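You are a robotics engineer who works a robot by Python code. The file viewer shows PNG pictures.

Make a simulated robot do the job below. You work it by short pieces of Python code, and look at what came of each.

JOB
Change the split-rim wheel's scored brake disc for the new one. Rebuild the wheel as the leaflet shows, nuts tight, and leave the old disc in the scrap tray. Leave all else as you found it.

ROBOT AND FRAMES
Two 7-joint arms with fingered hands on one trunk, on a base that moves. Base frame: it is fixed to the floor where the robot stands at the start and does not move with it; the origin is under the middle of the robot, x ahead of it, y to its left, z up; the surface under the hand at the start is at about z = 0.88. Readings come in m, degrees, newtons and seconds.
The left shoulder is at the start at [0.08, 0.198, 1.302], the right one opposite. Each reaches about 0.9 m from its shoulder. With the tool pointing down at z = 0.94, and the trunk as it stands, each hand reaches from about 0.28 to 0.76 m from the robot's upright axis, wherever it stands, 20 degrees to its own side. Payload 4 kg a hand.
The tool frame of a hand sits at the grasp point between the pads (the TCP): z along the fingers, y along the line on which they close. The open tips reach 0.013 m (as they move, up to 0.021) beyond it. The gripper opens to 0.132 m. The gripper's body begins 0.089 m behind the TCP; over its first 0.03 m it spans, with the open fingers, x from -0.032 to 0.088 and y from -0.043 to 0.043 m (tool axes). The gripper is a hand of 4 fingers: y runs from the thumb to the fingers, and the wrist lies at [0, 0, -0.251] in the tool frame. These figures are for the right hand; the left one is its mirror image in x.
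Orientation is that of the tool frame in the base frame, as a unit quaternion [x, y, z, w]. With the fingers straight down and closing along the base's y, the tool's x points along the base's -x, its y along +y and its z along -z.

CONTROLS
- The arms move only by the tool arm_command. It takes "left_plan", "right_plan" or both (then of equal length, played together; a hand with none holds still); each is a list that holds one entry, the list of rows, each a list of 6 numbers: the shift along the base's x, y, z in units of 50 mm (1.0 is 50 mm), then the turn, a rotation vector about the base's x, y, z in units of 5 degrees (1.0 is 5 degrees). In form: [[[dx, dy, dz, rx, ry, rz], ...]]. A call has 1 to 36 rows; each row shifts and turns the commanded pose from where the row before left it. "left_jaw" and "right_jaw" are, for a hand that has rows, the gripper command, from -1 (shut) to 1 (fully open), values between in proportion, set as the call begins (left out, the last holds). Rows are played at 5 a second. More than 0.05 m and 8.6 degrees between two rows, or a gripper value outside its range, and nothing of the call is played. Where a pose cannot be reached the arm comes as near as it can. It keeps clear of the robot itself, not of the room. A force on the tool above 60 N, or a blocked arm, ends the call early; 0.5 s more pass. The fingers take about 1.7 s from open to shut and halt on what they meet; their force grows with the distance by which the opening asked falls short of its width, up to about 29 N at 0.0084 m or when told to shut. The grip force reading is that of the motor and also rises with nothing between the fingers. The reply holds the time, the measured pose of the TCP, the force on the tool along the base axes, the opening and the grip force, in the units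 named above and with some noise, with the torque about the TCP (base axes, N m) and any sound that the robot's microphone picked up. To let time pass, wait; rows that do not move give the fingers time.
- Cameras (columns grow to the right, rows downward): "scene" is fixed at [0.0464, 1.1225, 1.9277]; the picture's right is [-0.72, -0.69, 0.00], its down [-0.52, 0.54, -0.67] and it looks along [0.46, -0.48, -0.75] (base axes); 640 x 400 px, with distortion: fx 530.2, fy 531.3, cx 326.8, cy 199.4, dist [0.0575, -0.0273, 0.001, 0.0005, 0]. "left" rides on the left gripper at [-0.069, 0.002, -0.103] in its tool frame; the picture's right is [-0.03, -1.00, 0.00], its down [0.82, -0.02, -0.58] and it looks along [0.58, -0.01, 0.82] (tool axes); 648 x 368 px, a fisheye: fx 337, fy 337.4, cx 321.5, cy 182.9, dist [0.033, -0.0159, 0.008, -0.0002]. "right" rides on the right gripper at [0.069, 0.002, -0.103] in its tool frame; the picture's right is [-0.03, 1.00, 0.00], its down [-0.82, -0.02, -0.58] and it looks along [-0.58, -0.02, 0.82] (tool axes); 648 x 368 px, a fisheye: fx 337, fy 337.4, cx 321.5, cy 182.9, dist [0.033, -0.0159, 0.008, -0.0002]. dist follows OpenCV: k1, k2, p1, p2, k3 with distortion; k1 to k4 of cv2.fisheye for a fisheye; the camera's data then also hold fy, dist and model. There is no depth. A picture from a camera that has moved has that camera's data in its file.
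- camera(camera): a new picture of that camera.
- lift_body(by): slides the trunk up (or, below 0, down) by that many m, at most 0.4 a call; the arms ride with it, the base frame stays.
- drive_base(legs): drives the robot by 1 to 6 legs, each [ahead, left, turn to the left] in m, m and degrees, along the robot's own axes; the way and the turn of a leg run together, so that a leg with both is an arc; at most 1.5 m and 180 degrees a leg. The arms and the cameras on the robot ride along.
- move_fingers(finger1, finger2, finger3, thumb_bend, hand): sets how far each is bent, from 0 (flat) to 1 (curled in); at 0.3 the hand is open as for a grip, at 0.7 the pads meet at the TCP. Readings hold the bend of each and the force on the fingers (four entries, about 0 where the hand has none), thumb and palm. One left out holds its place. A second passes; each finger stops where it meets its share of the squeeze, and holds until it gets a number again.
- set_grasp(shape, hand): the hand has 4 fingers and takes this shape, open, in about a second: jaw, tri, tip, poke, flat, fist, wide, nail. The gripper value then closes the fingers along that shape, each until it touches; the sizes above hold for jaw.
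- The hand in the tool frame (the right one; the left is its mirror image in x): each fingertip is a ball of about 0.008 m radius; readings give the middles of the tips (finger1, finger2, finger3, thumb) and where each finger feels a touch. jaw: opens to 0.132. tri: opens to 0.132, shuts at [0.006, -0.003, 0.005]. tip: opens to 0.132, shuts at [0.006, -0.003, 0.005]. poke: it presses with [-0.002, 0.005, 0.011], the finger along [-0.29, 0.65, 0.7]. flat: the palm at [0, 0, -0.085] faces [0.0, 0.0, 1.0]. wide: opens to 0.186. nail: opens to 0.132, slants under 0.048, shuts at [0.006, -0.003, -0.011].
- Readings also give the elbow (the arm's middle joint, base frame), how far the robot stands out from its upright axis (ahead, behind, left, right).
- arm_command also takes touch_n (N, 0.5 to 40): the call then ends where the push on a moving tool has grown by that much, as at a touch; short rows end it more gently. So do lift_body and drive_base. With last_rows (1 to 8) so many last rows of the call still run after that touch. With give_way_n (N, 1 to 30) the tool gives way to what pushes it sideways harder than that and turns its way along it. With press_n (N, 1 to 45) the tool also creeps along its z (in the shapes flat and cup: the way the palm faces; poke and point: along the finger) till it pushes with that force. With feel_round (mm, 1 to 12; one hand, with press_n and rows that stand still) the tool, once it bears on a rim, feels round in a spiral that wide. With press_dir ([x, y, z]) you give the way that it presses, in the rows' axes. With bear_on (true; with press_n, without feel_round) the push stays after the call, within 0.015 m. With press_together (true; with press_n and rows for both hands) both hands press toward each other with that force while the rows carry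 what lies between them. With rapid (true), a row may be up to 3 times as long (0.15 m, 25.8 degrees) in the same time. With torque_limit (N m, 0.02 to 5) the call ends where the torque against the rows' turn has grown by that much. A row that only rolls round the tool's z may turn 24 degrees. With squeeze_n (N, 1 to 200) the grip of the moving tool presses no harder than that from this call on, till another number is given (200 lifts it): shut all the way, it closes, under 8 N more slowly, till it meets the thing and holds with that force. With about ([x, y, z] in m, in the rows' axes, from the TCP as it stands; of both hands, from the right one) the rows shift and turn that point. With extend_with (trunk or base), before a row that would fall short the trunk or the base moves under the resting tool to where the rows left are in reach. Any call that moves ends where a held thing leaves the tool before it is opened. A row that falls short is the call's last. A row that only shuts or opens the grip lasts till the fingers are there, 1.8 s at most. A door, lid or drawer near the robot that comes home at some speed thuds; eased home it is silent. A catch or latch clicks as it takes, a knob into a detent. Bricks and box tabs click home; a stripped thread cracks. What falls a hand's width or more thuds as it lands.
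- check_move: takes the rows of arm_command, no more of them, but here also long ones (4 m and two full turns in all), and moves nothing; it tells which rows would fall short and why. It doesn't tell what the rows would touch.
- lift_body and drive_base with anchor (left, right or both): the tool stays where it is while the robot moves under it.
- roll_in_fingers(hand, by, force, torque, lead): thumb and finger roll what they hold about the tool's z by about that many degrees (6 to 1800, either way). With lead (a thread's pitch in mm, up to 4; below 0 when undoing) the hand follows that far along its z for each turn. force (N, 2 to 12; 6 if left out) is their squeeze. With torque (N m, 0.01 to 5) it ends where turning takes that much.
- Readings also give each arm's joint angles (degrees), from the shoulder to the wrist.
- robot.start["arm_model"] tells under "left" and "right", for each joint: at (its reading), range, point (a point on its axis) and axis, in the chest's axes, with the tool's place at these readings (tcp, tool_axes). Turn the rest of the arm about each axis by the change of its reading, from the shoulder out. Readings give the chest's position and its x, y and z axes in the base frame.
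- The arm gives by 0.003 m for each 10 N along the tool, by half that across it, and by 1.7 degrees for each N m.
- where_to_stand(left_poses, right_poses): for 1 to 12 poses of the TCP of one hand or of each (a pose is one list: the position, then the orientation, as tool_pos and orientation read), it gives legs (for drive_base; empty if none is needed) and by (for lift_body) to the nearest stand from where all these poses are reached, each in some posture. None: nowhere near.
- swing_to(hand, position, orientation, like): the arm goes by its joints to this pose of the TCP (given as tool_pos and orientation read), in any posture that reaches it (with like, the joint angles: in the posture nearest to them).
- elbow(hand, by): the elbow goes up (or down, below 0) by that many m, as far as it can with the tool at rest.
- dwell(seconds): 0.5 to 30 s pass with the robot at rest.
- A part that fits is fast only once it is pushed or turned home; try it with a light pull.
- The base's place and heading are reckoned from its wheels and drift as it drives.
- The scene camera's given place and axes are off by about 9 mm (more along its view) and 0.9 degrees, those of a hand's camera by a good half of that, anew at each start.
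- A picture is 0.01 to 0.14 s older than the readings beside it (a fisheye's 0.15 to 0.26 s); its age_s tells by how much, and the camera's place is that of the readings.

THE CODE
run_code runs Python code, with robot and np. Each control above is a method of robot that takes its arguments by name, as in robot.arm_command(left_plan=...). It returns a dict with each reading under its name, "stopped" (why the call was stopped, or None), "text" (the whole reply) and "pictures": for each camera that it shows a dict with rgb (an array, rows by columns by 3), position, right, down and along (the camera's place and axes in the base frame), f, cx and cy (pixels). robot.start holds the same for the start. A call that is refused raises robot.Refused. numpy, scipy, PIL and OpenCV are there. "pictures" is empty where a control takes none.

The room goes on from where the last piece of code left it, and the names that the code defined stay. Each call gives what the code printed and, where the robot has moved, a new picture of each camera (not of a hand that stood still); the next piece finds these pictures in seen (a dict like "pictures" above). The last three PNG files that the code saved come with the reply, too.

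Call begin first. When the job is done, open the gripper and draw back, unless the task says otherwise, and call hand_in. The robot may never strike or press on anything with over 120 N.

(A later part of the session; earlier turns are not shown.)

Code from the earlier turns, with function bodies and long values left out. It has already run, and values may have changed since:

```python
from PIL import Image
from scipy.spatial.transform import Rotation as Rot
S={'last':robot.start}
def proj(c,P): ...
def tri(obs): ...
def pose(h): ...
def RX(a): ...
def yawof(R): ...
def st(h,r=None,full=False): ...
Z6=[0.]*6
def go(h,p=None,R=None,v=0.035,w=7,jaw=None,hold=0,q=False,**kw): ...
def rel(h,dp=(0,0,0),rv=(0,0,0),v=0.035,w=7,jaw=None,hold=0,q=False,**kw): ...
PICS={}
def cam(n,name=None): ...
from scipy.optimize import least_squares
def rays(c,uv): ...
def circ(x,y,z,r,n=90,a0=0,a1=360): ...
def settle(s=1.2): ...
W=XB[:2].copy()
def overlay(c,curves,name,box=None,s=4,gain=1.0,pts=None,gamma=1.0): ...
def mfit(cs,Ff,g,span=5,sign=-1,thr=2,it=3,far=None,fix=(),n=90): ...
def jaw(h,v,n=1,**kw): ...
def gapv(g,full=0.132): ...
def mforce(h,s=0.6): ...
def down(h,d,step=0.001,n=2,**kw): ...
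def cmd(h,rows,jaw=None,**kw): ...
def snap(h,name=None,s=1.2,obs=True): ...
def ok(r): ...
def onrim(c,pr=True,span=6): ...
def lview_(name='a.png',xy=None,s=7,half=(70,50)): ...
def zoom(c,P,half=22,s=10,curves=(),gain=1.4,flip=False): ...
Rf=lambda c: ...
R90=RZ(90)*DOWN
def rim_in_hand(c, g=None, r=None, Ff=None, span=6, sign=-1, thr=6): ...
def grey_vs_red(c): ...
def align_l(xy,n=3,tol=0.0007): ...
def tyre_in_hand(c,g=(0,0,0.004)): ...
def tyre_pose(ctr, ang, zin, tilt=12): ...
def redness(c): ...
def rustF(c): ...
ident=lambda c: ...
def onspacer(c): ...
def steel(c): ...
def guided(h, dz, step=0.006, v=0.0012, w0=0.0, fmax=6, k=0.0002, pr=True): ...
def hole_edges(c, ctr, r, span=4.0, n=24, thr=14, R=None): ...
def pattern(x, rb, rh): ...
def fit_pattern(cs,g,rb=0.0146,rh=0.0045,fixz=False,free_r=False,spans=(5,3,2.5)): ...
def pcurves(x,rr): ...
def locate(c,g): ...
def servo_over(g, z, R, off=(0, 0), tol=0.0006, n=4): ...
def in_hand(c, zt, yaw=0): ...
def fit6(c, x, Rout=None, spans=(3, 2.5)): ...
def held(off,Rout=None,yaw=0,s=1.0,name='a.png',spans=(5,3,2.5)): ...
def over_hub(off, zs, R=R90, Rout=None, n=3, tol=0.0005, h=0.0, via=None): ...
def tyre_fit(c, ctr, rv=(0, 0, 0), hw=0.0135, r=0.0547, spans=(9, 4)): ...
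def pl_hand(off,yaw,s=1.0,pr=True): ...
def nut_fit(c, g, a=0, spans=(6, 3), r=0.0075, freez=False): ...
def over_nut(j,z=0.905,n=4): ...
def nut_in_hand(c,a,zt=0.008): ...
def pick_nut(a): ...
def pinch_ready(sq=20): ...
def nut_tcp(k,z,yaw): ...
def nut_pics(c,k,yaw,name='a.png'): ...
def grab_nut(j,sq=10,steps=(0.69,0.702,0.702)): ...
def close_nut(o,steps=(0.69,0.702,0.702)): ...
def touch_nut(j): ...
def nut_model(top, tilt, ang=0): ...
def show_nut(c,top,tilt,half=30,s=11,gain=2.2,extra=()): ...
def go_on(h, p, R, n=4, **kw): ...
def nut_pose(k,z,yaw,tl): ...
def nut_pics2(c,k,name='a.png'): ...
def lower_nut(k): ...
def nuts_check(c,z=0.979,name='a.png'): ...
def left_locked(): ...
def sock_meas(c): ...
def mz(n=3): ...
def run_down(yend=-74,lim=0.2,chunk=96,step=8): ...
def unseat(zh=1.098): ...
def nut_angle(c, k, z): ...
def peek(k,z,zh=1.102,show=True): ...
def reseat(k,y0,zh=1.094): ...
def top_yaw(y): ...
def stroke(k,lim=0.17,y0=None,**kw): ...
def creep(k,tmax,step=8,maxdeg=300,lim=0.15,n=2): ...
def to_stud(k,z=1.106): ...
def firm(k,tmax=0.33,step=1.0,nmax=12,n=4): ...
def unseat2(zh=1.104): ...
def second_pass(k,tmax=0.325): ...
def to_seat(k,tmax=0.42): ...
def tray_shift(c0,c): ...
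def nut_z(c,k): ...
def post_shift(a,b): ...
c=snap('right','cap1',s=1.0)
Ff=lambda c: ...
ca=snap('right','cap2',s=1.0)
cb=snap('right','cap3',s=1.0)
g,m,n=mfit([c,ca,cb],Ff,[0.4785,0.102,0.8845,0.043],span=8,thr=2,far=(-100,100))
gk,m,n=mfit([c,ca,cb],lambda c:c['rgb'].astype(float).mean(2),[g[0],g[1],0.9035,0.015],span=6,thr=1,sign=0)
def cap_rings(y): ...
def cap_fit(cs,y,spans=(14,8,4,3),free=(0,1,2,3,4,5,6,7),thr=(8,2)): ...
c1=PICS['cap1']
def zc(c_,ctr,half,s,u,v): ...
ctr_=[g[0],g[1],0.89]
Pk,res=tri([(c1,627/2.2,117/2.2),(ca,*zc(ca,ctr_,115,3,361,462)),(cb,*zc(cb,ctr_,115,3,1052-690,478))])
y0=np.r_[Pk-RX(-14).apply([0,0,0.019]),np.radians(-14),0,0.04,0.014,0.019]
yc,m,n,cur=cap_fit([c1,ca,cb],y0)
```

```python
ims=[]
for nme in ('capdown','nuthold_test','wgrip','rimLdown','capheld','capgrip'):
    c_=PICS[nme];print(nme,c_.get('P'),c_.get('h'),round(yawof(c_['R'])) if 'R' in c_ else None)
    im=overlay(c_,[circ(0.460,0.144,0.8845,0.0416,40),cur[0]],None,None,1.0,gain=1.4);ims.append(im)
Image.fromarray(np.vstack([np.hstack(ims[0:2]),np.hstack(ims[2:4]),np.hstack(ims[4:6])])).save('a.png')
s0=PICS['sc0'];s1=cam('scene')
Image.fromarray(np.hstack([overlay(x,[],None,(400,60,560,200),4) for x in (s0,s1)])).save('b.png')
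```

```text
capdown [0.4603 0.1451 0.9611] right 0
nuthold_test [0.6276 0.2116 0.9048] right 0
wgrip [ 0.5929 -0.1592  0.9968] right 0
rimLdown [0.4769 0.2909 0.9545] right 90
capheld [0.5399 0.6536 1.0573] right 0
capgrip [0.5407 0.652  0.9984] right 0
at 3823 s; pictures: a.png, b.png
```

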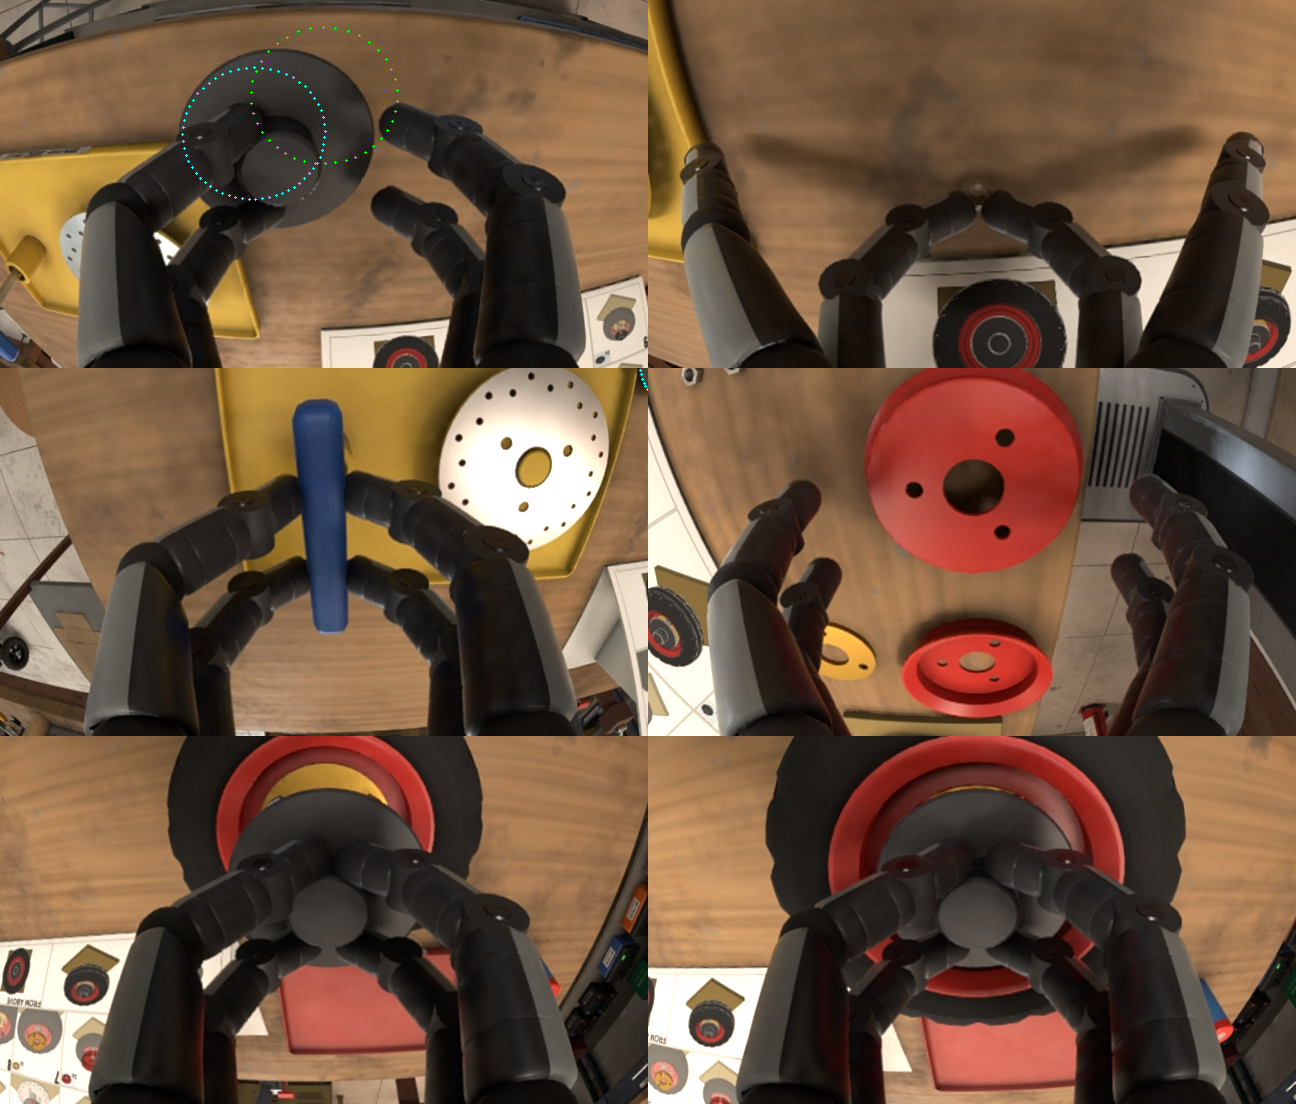

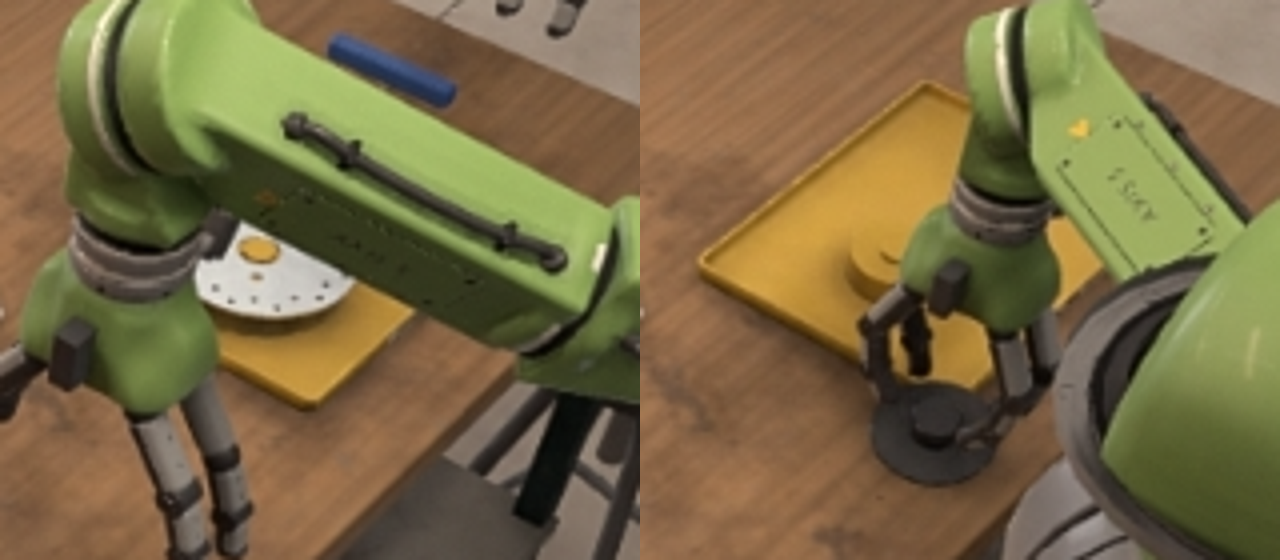

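```python
Rcap=Rot.from_rotvec([yc[3],yc[4],0]);nz=Rcap.apply([0,0,1]);RC=Rcap*R90
top=yc[:3]+nz*yc[7]
ok(go('right',top+nz*0.03,RC,v=0.01,w=4,q=True))
ok(go('right',top+nz*0.016,RC,v=0.006,q=True))
for i in range(3):
    c=snap('right',s=1.0);y2,m,n,cur=cap_fit([c],yc,spans=(5,3,2.5),free=(0,1,2,3,4))
    R2=Rot.from_rotvec([y2[3],y2[4],0]);t2=y2[:3]+R2.apply([0,0,y2[7]]);o=c['R'].inv().apply(t2-c['P']);print('knob top in tool',(o*1000).round(2),'tilt',np.degrees(y2[3:5]).round(1),m,n)
    if np.linalg.norm(o[:2])<0.0007 or i==2: break
    ok(rel('right',c['R'].apply([o[0]*0.75,o[1]*0.75,0]),q=True))
Image.fromarray(zoom(c,y2[:3],120,4,gain=1.8,curves=cur)).save('a.png');st('right')
```

```text
knob top in tool [-0.65  0.09 15.51] tilt [-12.9  -2.9] 0.176 114
t=3826 R p=[0.4763 0.1104 0.9258] yaw=89.8 z=[ 0.05  -0.214 -0.976] F=[1.3, 0.0, -0.4] M=[-0.02, -0.01, 0.02] gap=0.0449 grip=0.0 ff=[0.1, 0.0, 0.0, 0.0, 0.0, 0.0]
at 3827 s; pictures: scene, right, a.png
```

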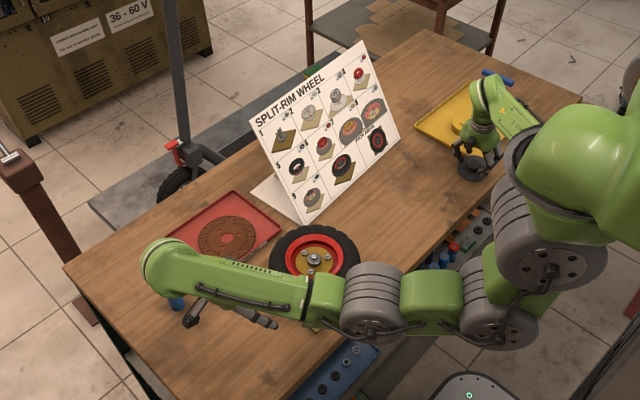

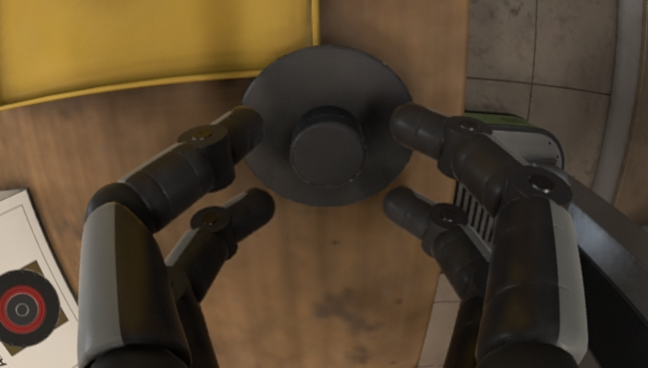

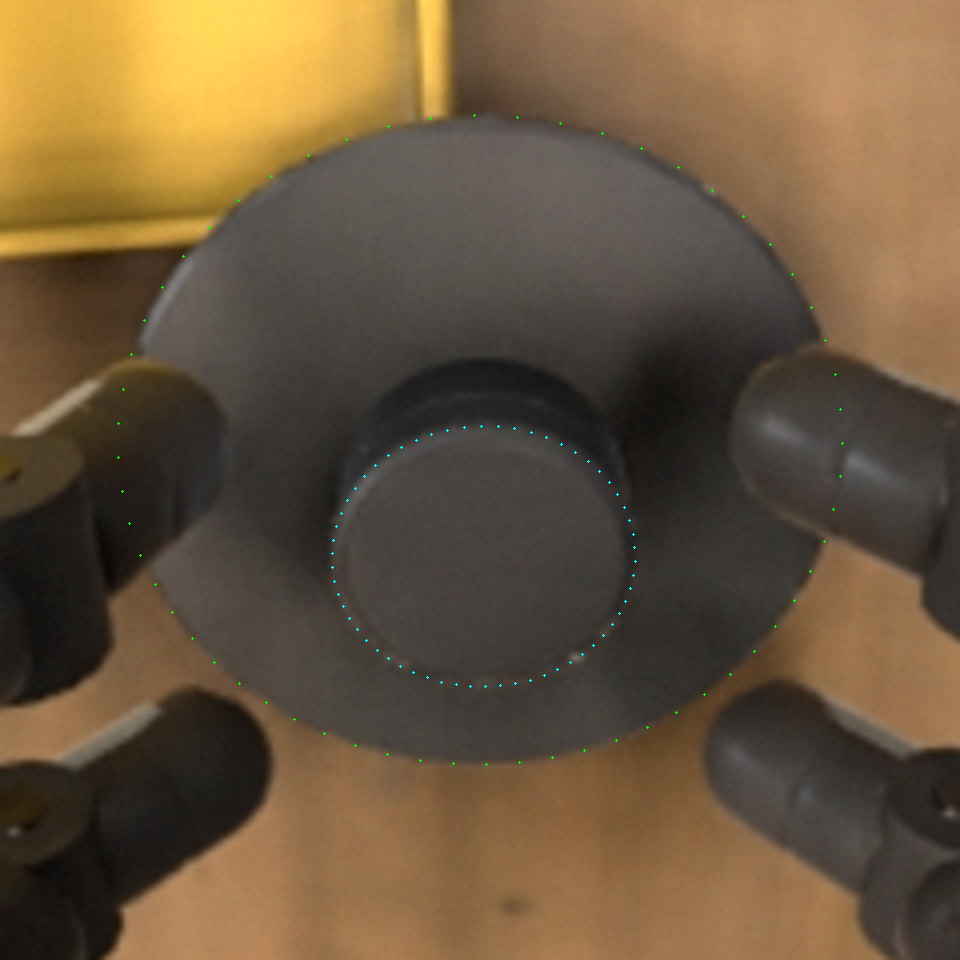

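```python
r=rel('right',c['R'].apply([-0.0005,0.0001,0.0168]),v=0.002,touch_n=2)
settle(0.5)
r=jaw('right',-1,8,squeeze_n=7);r=settle(1.0);st('right',full=True);print(r.get('right_touch'))
ok(rel('right',(0,0.002,0.006),v=0.0015,q=True));ok(rel('right',(0,0.02,0.012),v=0.004,q=True))
p=pose('right')[0];ok(go('right',[p[0],p[1]+0.02,0.915],R90,v=0.005,w=2,q=True))
c=snap('right','cap_in',s=1.0);st('right');print(S['last'].get('right_touch'),c['F'])
def cap_in_hand(c,off=(0,0,0.017),spans=(8,5,3)):
    y=yc.copy();y[:3]=c['P']+c['R'].apply(off);y[3:5]=0
    y,m,n,cur=cap_fit([c],y,spans=spans,free=(0,1,2,3,4));o=c['R'].inv().apply(y[:3]-c['P']);print('cap disc',y[:3],'in tool',(o*1000).round(2),'tilt',np.degrees(y[3:5]).round(2),m,n);return y,o,cur
y2,COFF,cur=cap_in_hand(c)
Image.fromarray(zoom(c,y2[:3],120,4,gain=1.8,curves=cur)).save('a.png')
```

```text
t=3829 R p=[0.4792 0.1082 0.9108] yaw=89.8 z=[ 0.05  -0.214 -0.976] F=[0.5, -0.5, -0.3] M=[0.02, 0.01, 0.04] gap=0.0449 grip=0.0 ff=[0.0, 0.1, 0.0, 0.1, 0.0, 0.0]
t=3833 R p=[0.4791 0.1081 0.9107] yaw=89.8 z=[ 0.05  -0.214 -0.976] F=[-0.2, 0.9, 0.3] M=[0.0, 0.01, 0.04] gap=0.0103 grip=6.6 ff=[5.8, 4.7, 5.8, 0.0, 4.1, 0.0] q=[17.1, -30.2, 62.4, 64.5, 133.8, 109.7, -53.5] elb=[0.1753, 0.2557, 1.1575] tips=[[0.018, 0.0112, 0.0041], [-0.0179, 0.0113, 0.0041], [-0.0181, -0.0124, 0.0044], [0.0194, -0.0124, 0.0051]] bend=[0.68, 0.69, 0.68, 0.67]
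[[0.0138, 0.0067, 0.005], [-0.0134, 0.0078, 0.005], [-0.0141, -0.0086, 0.0045], [0.0138, -0.008, 0.0036]]
t=3839 R p=[0.4774 0.1497 0.9153] yaw=90.0 z=[-0.001 -0.001 -1.   ] F=[0.2, 0.7, -0.3] M=[0.01, 0.0, 0.03] gap=0.0112 grip=7.4 ff=[6.3, 5.5, 6.8, 0.0, 6.0, 0.1]
[[0.0144, 0.0072, 0.0044], [-0.0134, 0.0071, 0.0043], [-0.0138, -0.0071, 0.0036], [0.0142, -0.0077, 0.0042]] [-0.24  0.18 -0.6 ]
cap disc [0.4778 0.1498 0.8967] in tool [ 0.48  0.1  18.47] tilt [-0.19  0.96] 0.229 92
at 3839 s; pictures: scene, right, a.png
```

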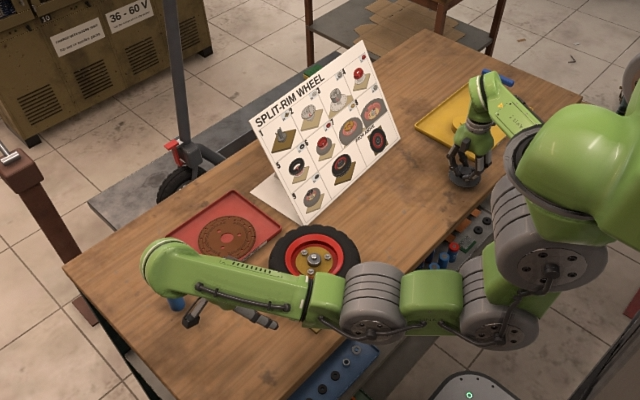

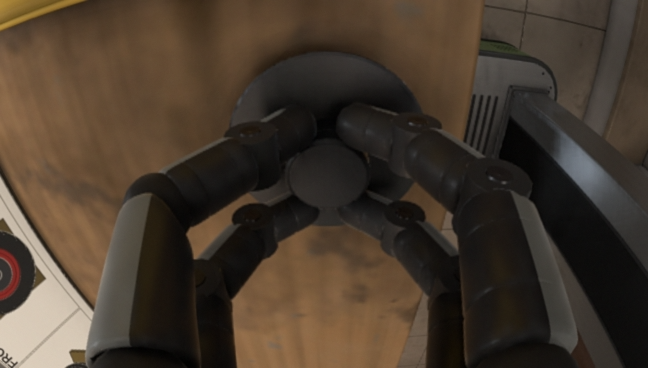

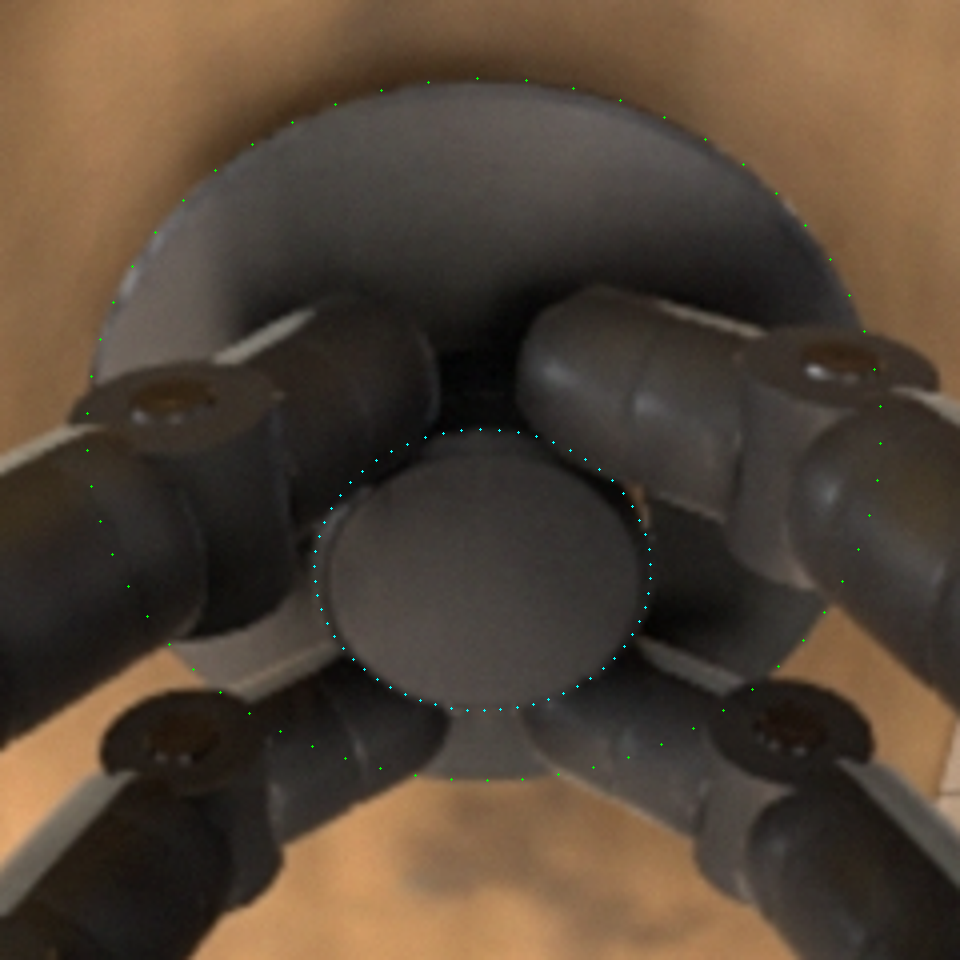

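```python
c0=onrim(PICS['capgrip']);ys,o_,_=cap_in_hand(c0,(0,0,0.0165));print('seated originally',ys[:3])
ok(go('right',[0.48,0.17,1.03],R90,v=0.015,q=True))
ok(go('right',[0.53,0.50,1.03],R90,v=0.025,q=True))
ok(go('right',[*W,1.03],R90,v=0.02,q=True))
ok(go('right',[*W,1.014],R90,v=0.004,touch_n=2,q=True))
for i in range(4):
    c=onrim(snap('right',s=1.0),pr=False);y2,COFF,cur=cap_in_hand(c,COFF,spans=(5,3))
    e=W+[0,-0.0003]-y2[:2];print('  err',(e*1000).round(2))
    if np.linalg.norm(e)<0.0005 or i==3: break
    ok(rel('right',[*(e*0.7),0],q=True))
Image.fromarray(zoom(c,y2[:3],120,4,gain=1.5,curves=cur)).save('a.png')
lview_('b.png',half=(100,60),s=6);
```

```text
reg [-0.48  0.07 -0.36] 53 0.035 TCP [0.5402 0.6521 0.9981]
cap disc [0.5397 0.6526 0.9823] in tool [ 0.53  0.46 15.73] tilt [ 0.3  -1.56] 0.289 95
seated originally [0.5397 0.6526 0.9823]
cap disc [0.5413 0.653  0.996 ] in tool [ 0.66  0.   18.4 ] tilt [-0.37  0.48] 0.181 92
  err [-0.75 -0.58]
cap disc [0.5403 0.6521 0.996 ] in tool [ 0.67  0.05 18.29] tilt [-0.42  0.34] 0.173 92
  err [0.24 0.29]
at 3852 s; pictures: scene, right, a.png, b.png
```

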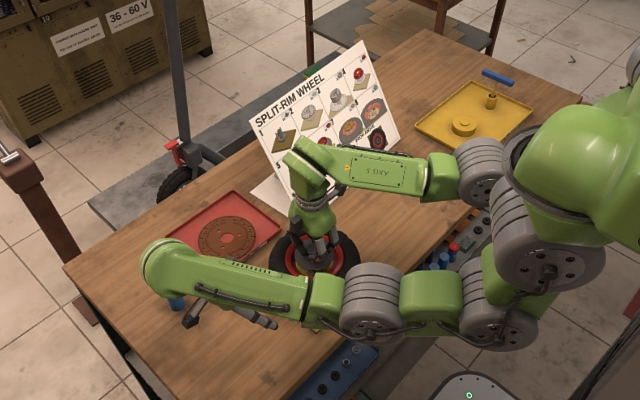

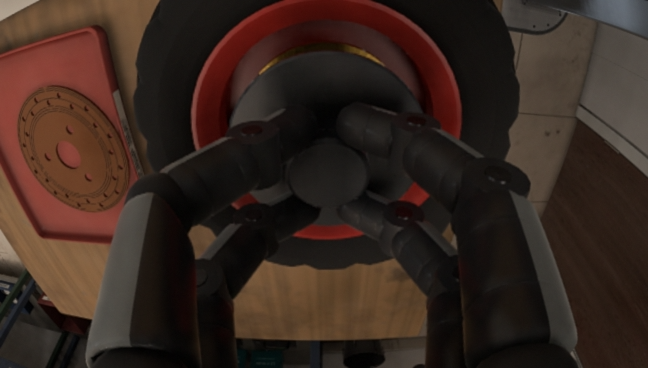

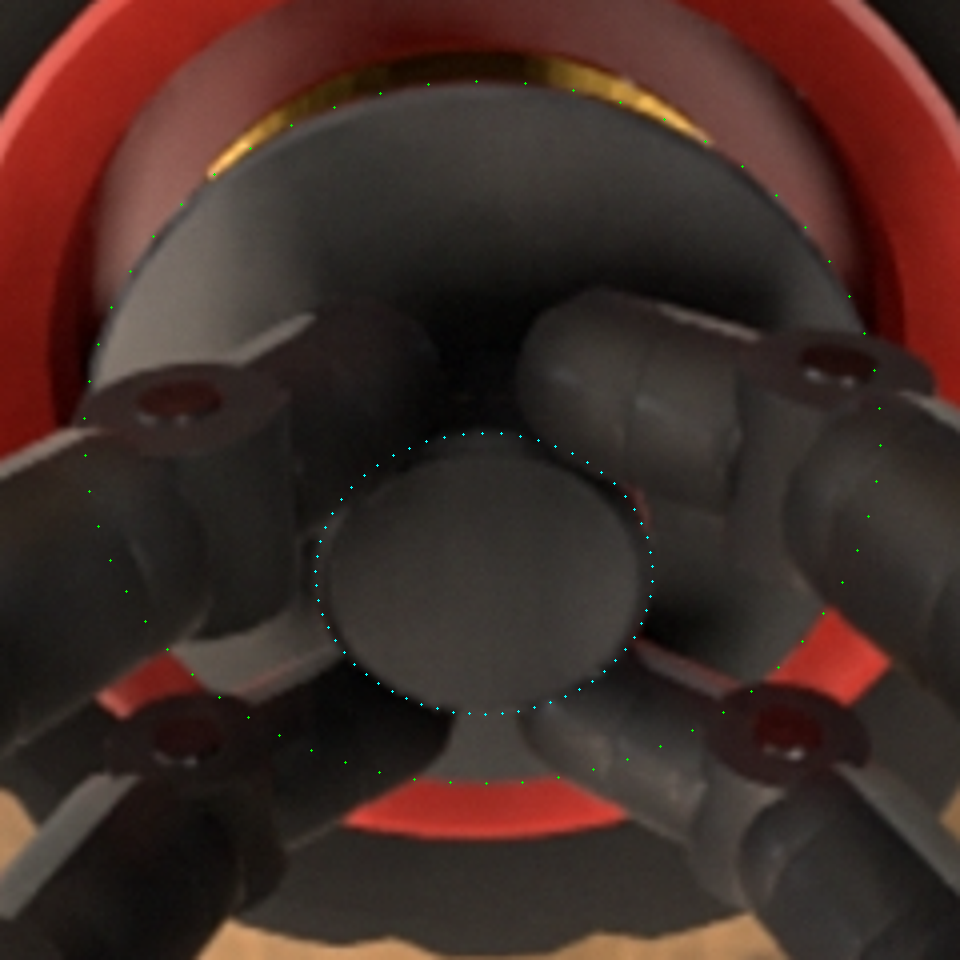

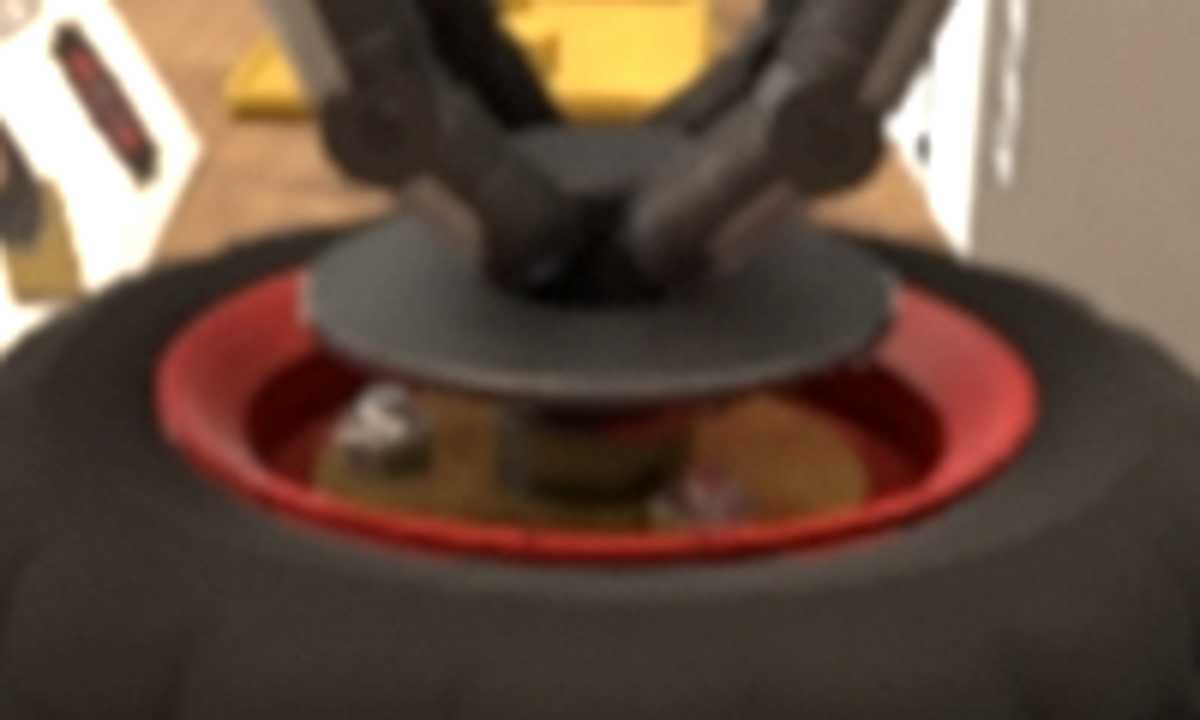

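```python
r=down('right',0.018,0.0006,2.0)
c=onrim(snap('right',s=0.8,obs=False));y2,COFF,cur=cap_in_hand(c,COFF,spans=(5,3));print(c['F'])
lview_('b.png',half=(100,60),s=6);
```

```text
> stopped in row 27 (right hand): the force on the tool changed by as much as was asked; the commanded pose now lies on the row's line, as far along as the tool got
t=3858 R p=[0.5397 0.6527 1.0003] yaw=90.0 z=[-0.001 -0.004 -1.   ] F=[0.2, 0.5, 0.7] M=[0.04, 0.04, -0.01] gap=0.0108 grip=7.1 ff=[7.5, 7.1, 7.8, 0.0, 7.5, 0.0] STOP=stopped in row 27 (right hand): the force on the tool changed by as much as was asked; the commanded pose now lies on the row's line, as far along as the tool got
reg [ 1.03 -0.31  0.05] 54 0.057 TCP [0.5406 0.6527 1.0008]
cap disc [0.5405 0.6522 0.9828] in tool [ 0.43  0.07 17.98] tilt [0.11 0.44] 0.239 94
[0.14 0.28 0.4 ]
at 3858 s; pictures: scene, right, b.png
```

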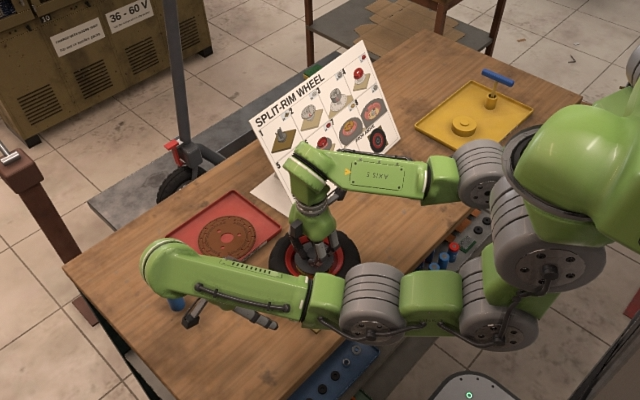

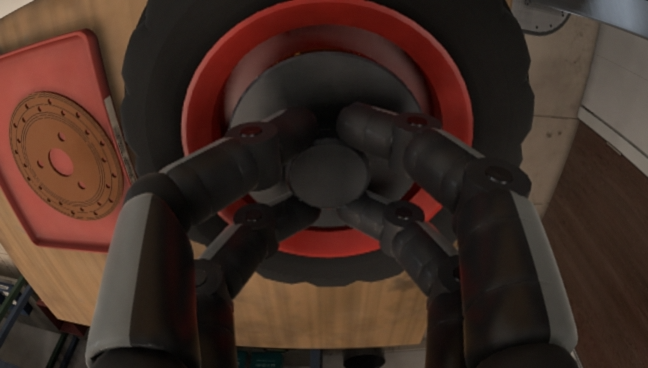

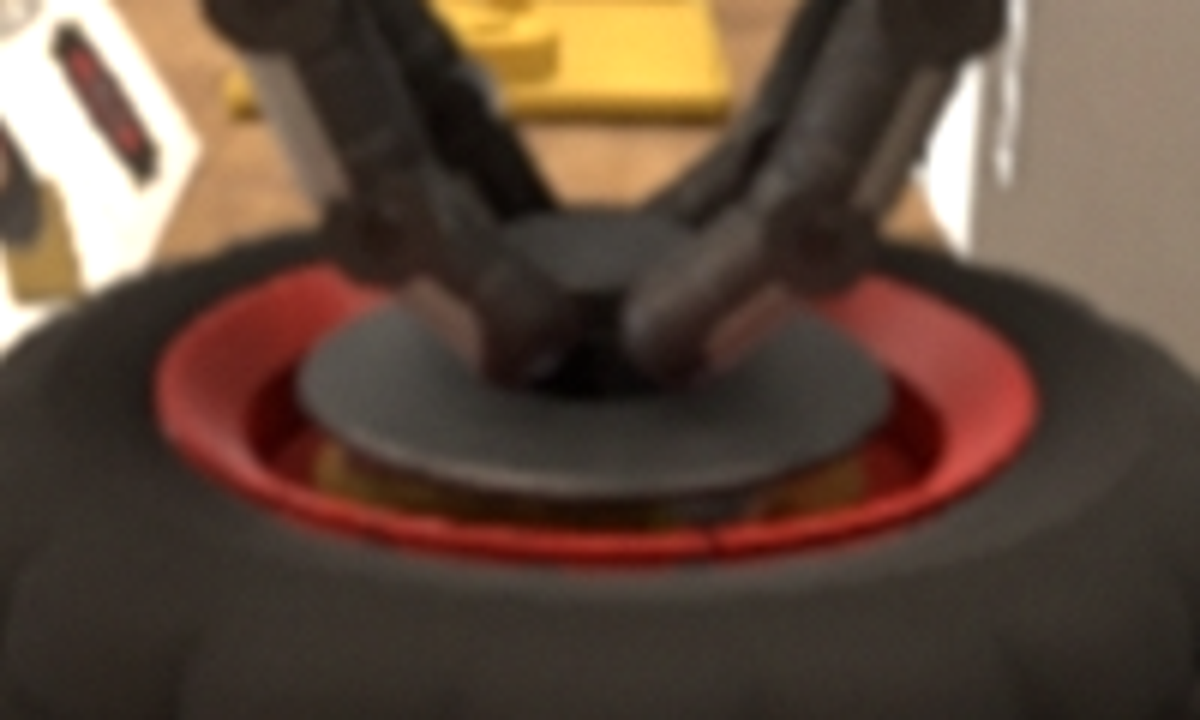

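```python
for f_ in (6,10,15):
    r=cmd('right',[Z6]*8,press_n=f_);st('right')
    snd=[l for l in r['text'].split('\n') if any(w in l.lower() for w in ('click','sound','snap','hear','pop'))];print(f_,snd)
    if snd: break
c=onrim(snap('right',s=0.8,obs=False));y2,COFF,cur=cap_in_hand(c,COFF,spans=(5,3));print(c['F'],S['last'].get('right_touch'))
```

```text
t=3860 R p=[0.54   0.6525 1.    ] yaw=90.0 z=[ 0.004 -0.001 -1.   ] F=[-1.1, -0.9, 5.1] M=[0.01, -0.01, 0.01] gap=0.011 grip=6.7 ff=[8.7, 7.4, 8.3, 0.0, 8.1, 0.0]
6 []
t=3862 R p=[0.5402 0.6527 0.9995] yaw=90.0 z=[ 0.004 -0.001 -1.   ] F=[-1.1, -3.7, 10.0] M=[-0.01, 0.02, -0.03] gap=0.0111 grip=7.3 ff=[10.2, 7.6, 8.6, 0.0, 8.3, 0.1]
10 []
   > heard: snap
t=3865 R p=[0.54   0.6528 0.9987] yaw=89.9 z=[ 0.006 -0.    -1.   ] F=[-1.3, -3.9, 13.3] M=[-0.03, 0.0, -0.02] gap=0.0123 grip=6.9 ff=[11.7, 8.3, 8.7, 0.0, 8.9, 0.0]
15 ['heard: snap']
reg [ 0.75  0.34 -0.1 ] 55 0.043 TCP [0.5412 0.6529 0.9988]
cap disc [0.5407 0.6524 0.9825] in tool [ 0.5   0.55 16.26] tilt [1.14 0.53] 0.242 96
[-1.98 -4.13 14.28] [[0.0139, 0.0082, 0.0042], [-0.0139, 0.0075, 0.0037], [-0.0142, -0.0066, 0.0038], [0.0141, -0.0082, 0.0041]]
at 3865 s; pictures: scene
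```

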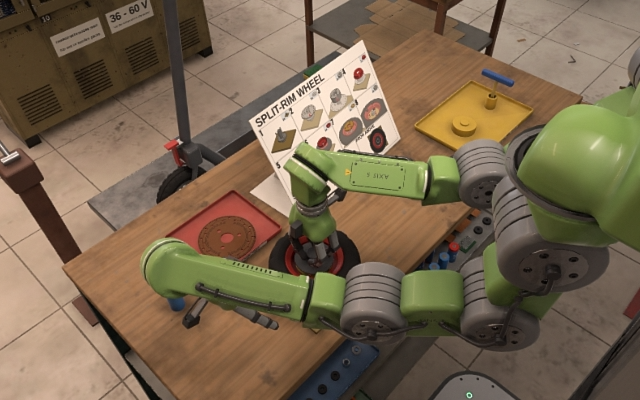

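```python
F=mforce('right',0.5)
for i in range(24):
    dz=0.001 if F[2]>5 else 0.0004
    lat=np.where(np.abs(F[:2])>0.8,F[:2]*0.00012,0)
    r=rel('right',(*lat,dz),v=0.0005,hold=3,q=True);F=np.array(r['right_mean force']);print(r['right_tool_pos'][2],F,end=' | ')
    if F[2]<-2.8 or r['stopped']: break
c=onrim(snap('right',s=0.5,obs=False));y2,COFF,cur=cap_in_hand(c,COFF,spans=(5,3));print(c['F'])
for i in range(6):
    if F[2]>-0.3: break
    r=rel('right',(0,0,-0.0004),v=0.0005,hold=3,q=True);F=np.array(r['right_mean force']);print(F,end=' | ')
```

```text
0.9988 [-1.34 -1.73 11.9 ] | 0.9988 [-0.55 -1.52 10.85] | 0.999 [-0.2  -0.79  8.8 ] | 0.9983 [-0.02 -0.2   7.86] | 0.9985 [0.54 0.55 4.98] | 0.9985 [0.8  1.02 5.25] | 0.9985 [0.22 2.23 4.98] | 0.9986 [-0.05  0.06  3.87] | 0.9986 [1.05 0.82 3.34] | 0.9986 [1.3 1.  3.6] | 0.9988 [1.78 1.47 2.42] | 0.9994 [1.74 2.38 2.4 ] | 0.9996 [0.72 0.83 0.26] | 0.9996 [0.3  0.93 0.29] | 1.0003 [-0.6  -1.08 -0.08] | 1.0007 [ 0.35 -0.45 -2.35] | 1.0008 [-2.31  0.43 -2.94] | reg [0.19 0.07 0.77] 54 0.047 TCP [0.5411 0.6527 1.0007]
cap disc [0.5405 0.6523 0.9826] in tool [ 0.31  0.55 18.03] tilt [1.08 0.08] 0.227 97
[-1.81  0.56 -3.  ]
[-0.8   0.81 -2.97] | [-0.53  0.35 -1.21] | [-0.33  0.66 -1.04] | [0.03 0.42 1.47] |
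at 3896 s; pictures: scene
```

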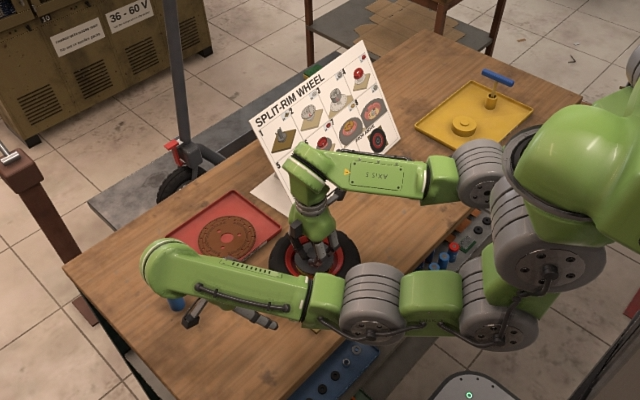

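```python
import inspect
r = jaw('right', gapv(0.06), 3, squeeze_n=200)
print(r['text'] if isinstance(r, dict) else r)
r = robot.dwell(seconds=1.0)
print(r['text'])
```

```text
clock: 3897.8
left_tool_pos: [0.5459, 0.8173, 1.0302]
left_orientation: [-0.683, 0.684, -0.181, -0.182]
left_wrist_force: [-0.8, 0.1, -0.9]
left_mean force: [0.15, 0.16, 0.01]
left_moment: [-0.02, 0.02, 0.0]
left_finger_gap: 0.1318
left_grip_force: 0.1
left_shape: jaw
left_bend: [0.29, 0.3, 0.3, 0.3]
left_finger forces: [0.0, 0.0, 0.0, 0.0, 0.0, 0.0]
left_fingertips: [[-0.0182, 0.0737, 0.0056], [0.0179, 0.0737, 0.0051], [0.0179, -0.0741, 0.0046], [-0.02, -0.0737, 0.0054]]
left_joint angles: [35.6, 5.5, 58.2, 39.5, 132.5, 164.8, -100.0]
left_elbow: [0.2915, 0.7654, 1.2164]
right_tool_pos: [0.5404, 0.6529, 0.999]
right_orientation: [-0.707, 0.708, -0.001, -0.003]
right_wrist_force: [0.2, 0.0, 1.3]
right_mean force: [-0.12, 0.13, 0.89]
right_moment: [-0.04, 0.02, 0.01]
right_finger_gap: 0.0595
right_grip_force: 0.2
right_shape: jaw
right_bend: [0.52, 0.52, 0.52, 0.52]
right_finger forces: [0.1, 0.0, 0.0, 0.0, 0.0, 0.0]
right_fingertips: [[0.0177, 0.0385, 0.0052], [-0.0189, 0.0367, 0.005], [-0.0189, -0.0376, 0.005], [0.019, -0.0378, 0.0056]]
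right_joint angles: [-44.7, 30.6, 29.8, 40.8, 135.1, 126.5, -0.8]
right_elbow: [0.3163, 0.4374, 1.2272]
right joints allow a turn about the tool's z of: [170.0, -180.0]
trunk travel left (down, up): [-0.834, 0.006]
robot x, y, heading: [0.0596, 0.464, -0.8]
stands out: [0.565, 0.275, 0.542, 0.291]
chest position: [0.0639, 0.4671, 1.4255]
chest axes: [[0.9999, -0.0125, -0.0024], [0.0125, 0.9999, -0.0019], [0.0025, 0.0019, 1.0]]
stops so far: 1
clock: 3898.8
left_tool_pos: [0.5459, 0.8173, 1.0302]
left_orientation: [-0.683, 0.684, -0.181, -0.182]
left_wrist_force: [-0.1, -0.2, -0.5]
left_mean force: [0.11, 0.08, 0.13]
left_moment: [0.02, -0.02, -0.02]
left_finger_gap: 0.1318
left_grip_force: 0.0
left_shape: jaw
left_bend: [0.29, 0.3, 0.3, 0.3]
left_finger forces: [0.1, 0.0, 0.0, 0.1, 0.0, 0.0]
left_fingertips: [[-0.0182, 0.0737, 0.0056], [0.0179, 0.0737, 0.0051], [0.0179, -0.0741, 0.0046], [-0.02, -0.0737, 0.0054]]
left_joint angles: [35.6, 5.5, 58.2, 39.6, 132.5, 164.8, -100.0]
left_elbow: [0.2915, 0.7654, 1.2164]
right_tool_pos: [0.5403, 0.653, 0.999]
right_orientation: [-0.707, 0.708, -0.001, -0.003]
right_wrist_force: [0.2, 0.7, 1.2]
right_mean force: [0.29, -0.22, -0.02]
right_moment: [0.0, 0.03, 0.0]
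right_finger_gap: 0.0595
right_grip_force: 0.0
right_shape: jaw
right_bend: [0.52, 0.52, 0.52, 0.52]
right_finger forces: [0.1, 0.1, 0.0, 0.0, 0.0, 0.0]
right_fingertips: [[0.0177, 0.0385, 0.0052], [-0.0189, 0.0367, 0.005], [-0.0189, -0.0376, 0.005], [0.019, -0.0378, 0.0056]]
right_joint angles: [-44.7, 30.6, 29.8, 40.8, 135.1, 126.5, -0.8]
right_elbow: [0.3163, 0.4374, 1.2272]
trunk travel left (down, up): [-0.834, 0.006]
robot x, y, heading: [0.0596, 0.464, -0.8]
stands out: [0.565, 0.275, 0.542, 0.291]
chest position: [0.0639, 0.4671, 1.4255]
chest axes: [[0.9999, -0.0125, -0.0024], [0.0125, 0.9999, -0.002], [0.0024, 0.0019, 1.0]]
stops so far: 1
at 3899 s; pictures: scene, right
```

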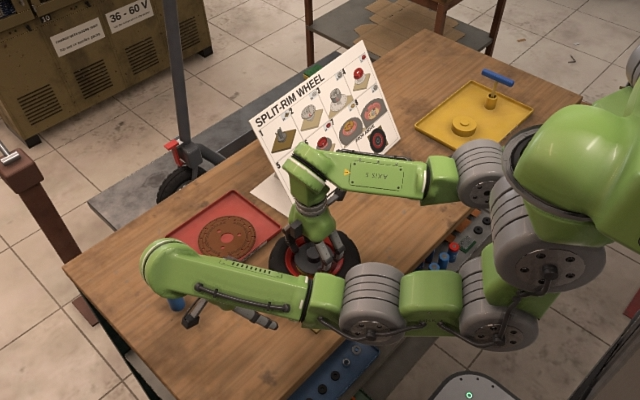

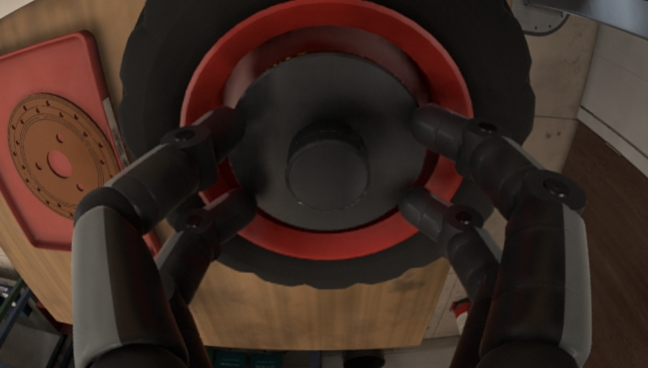

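```python
r = rel('right', (0,0,0.02), v=0.003)
print([k for k in r if 'sound' in k or 'heard' in k], r['stopped'])
print([l for l in r['text'].split('\n') if 'sound' in l or 'heard' in l])
r = rel('right', (0,0,0.04), v=0.01)
print([l for l in r['text'].split('\n') if 'sound' in l or 'heard' in l])
from PIL import Image
c = snap('right'); cl = snap('left')
Image.fromarray(np.array(cl['rgb'])).resize((1296,736), Image.LANCZOS).save('left_final.png')
Image.fromarray(np.array(c['rgb'])).resize((1296,736), Image.LANCZOS).save('right_final.png')
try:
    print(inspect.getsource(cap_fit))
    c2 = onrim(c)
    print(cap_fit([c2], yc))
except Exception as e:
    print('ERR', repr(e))
```

```text
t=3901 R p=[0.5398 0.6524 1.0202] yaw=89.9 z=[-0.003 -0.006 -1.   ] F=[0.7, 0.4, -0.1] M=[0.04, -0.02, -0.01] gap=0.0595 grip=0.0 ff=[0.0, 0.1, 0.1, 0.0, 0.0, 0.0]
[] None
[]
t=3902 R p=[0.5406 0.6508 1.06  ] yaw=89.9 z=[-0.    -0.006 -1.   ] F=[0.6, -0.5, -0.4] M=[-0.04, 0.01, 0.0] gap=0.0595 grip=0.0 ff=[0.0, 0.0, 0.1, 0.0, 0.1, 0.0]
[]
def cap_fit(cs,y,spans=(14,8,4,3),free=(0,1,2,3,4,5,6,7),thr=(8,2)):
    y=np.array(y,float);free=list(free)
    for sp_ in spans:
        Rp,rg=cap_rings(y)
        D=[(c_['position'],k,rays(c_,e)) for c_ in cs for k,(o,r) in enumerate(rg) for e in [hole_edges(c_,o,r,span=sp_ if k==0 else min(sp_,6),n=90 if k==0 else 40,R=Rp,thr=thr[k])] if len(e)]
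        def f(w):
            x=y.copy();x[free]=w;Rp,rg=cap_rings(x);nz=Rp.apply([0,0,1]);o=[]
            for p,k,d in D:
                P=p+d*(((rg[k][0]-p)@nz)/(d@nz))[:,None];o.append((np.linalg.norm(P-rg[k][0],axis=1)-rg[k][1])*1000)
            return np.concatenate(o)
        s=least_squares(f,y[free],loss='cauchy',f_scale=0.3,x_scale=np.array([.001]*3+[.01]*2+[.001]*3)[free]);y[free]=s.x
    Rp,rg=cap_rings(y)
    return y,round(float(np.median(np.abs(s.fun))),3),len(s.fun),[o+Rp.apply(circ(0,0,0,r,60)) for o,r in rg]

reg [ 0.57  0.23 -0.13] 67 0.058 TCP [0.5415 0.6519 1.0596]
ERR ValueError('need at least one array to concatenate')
at 3904 s; pictures: scene, right, left_final.png, right_final.png
```

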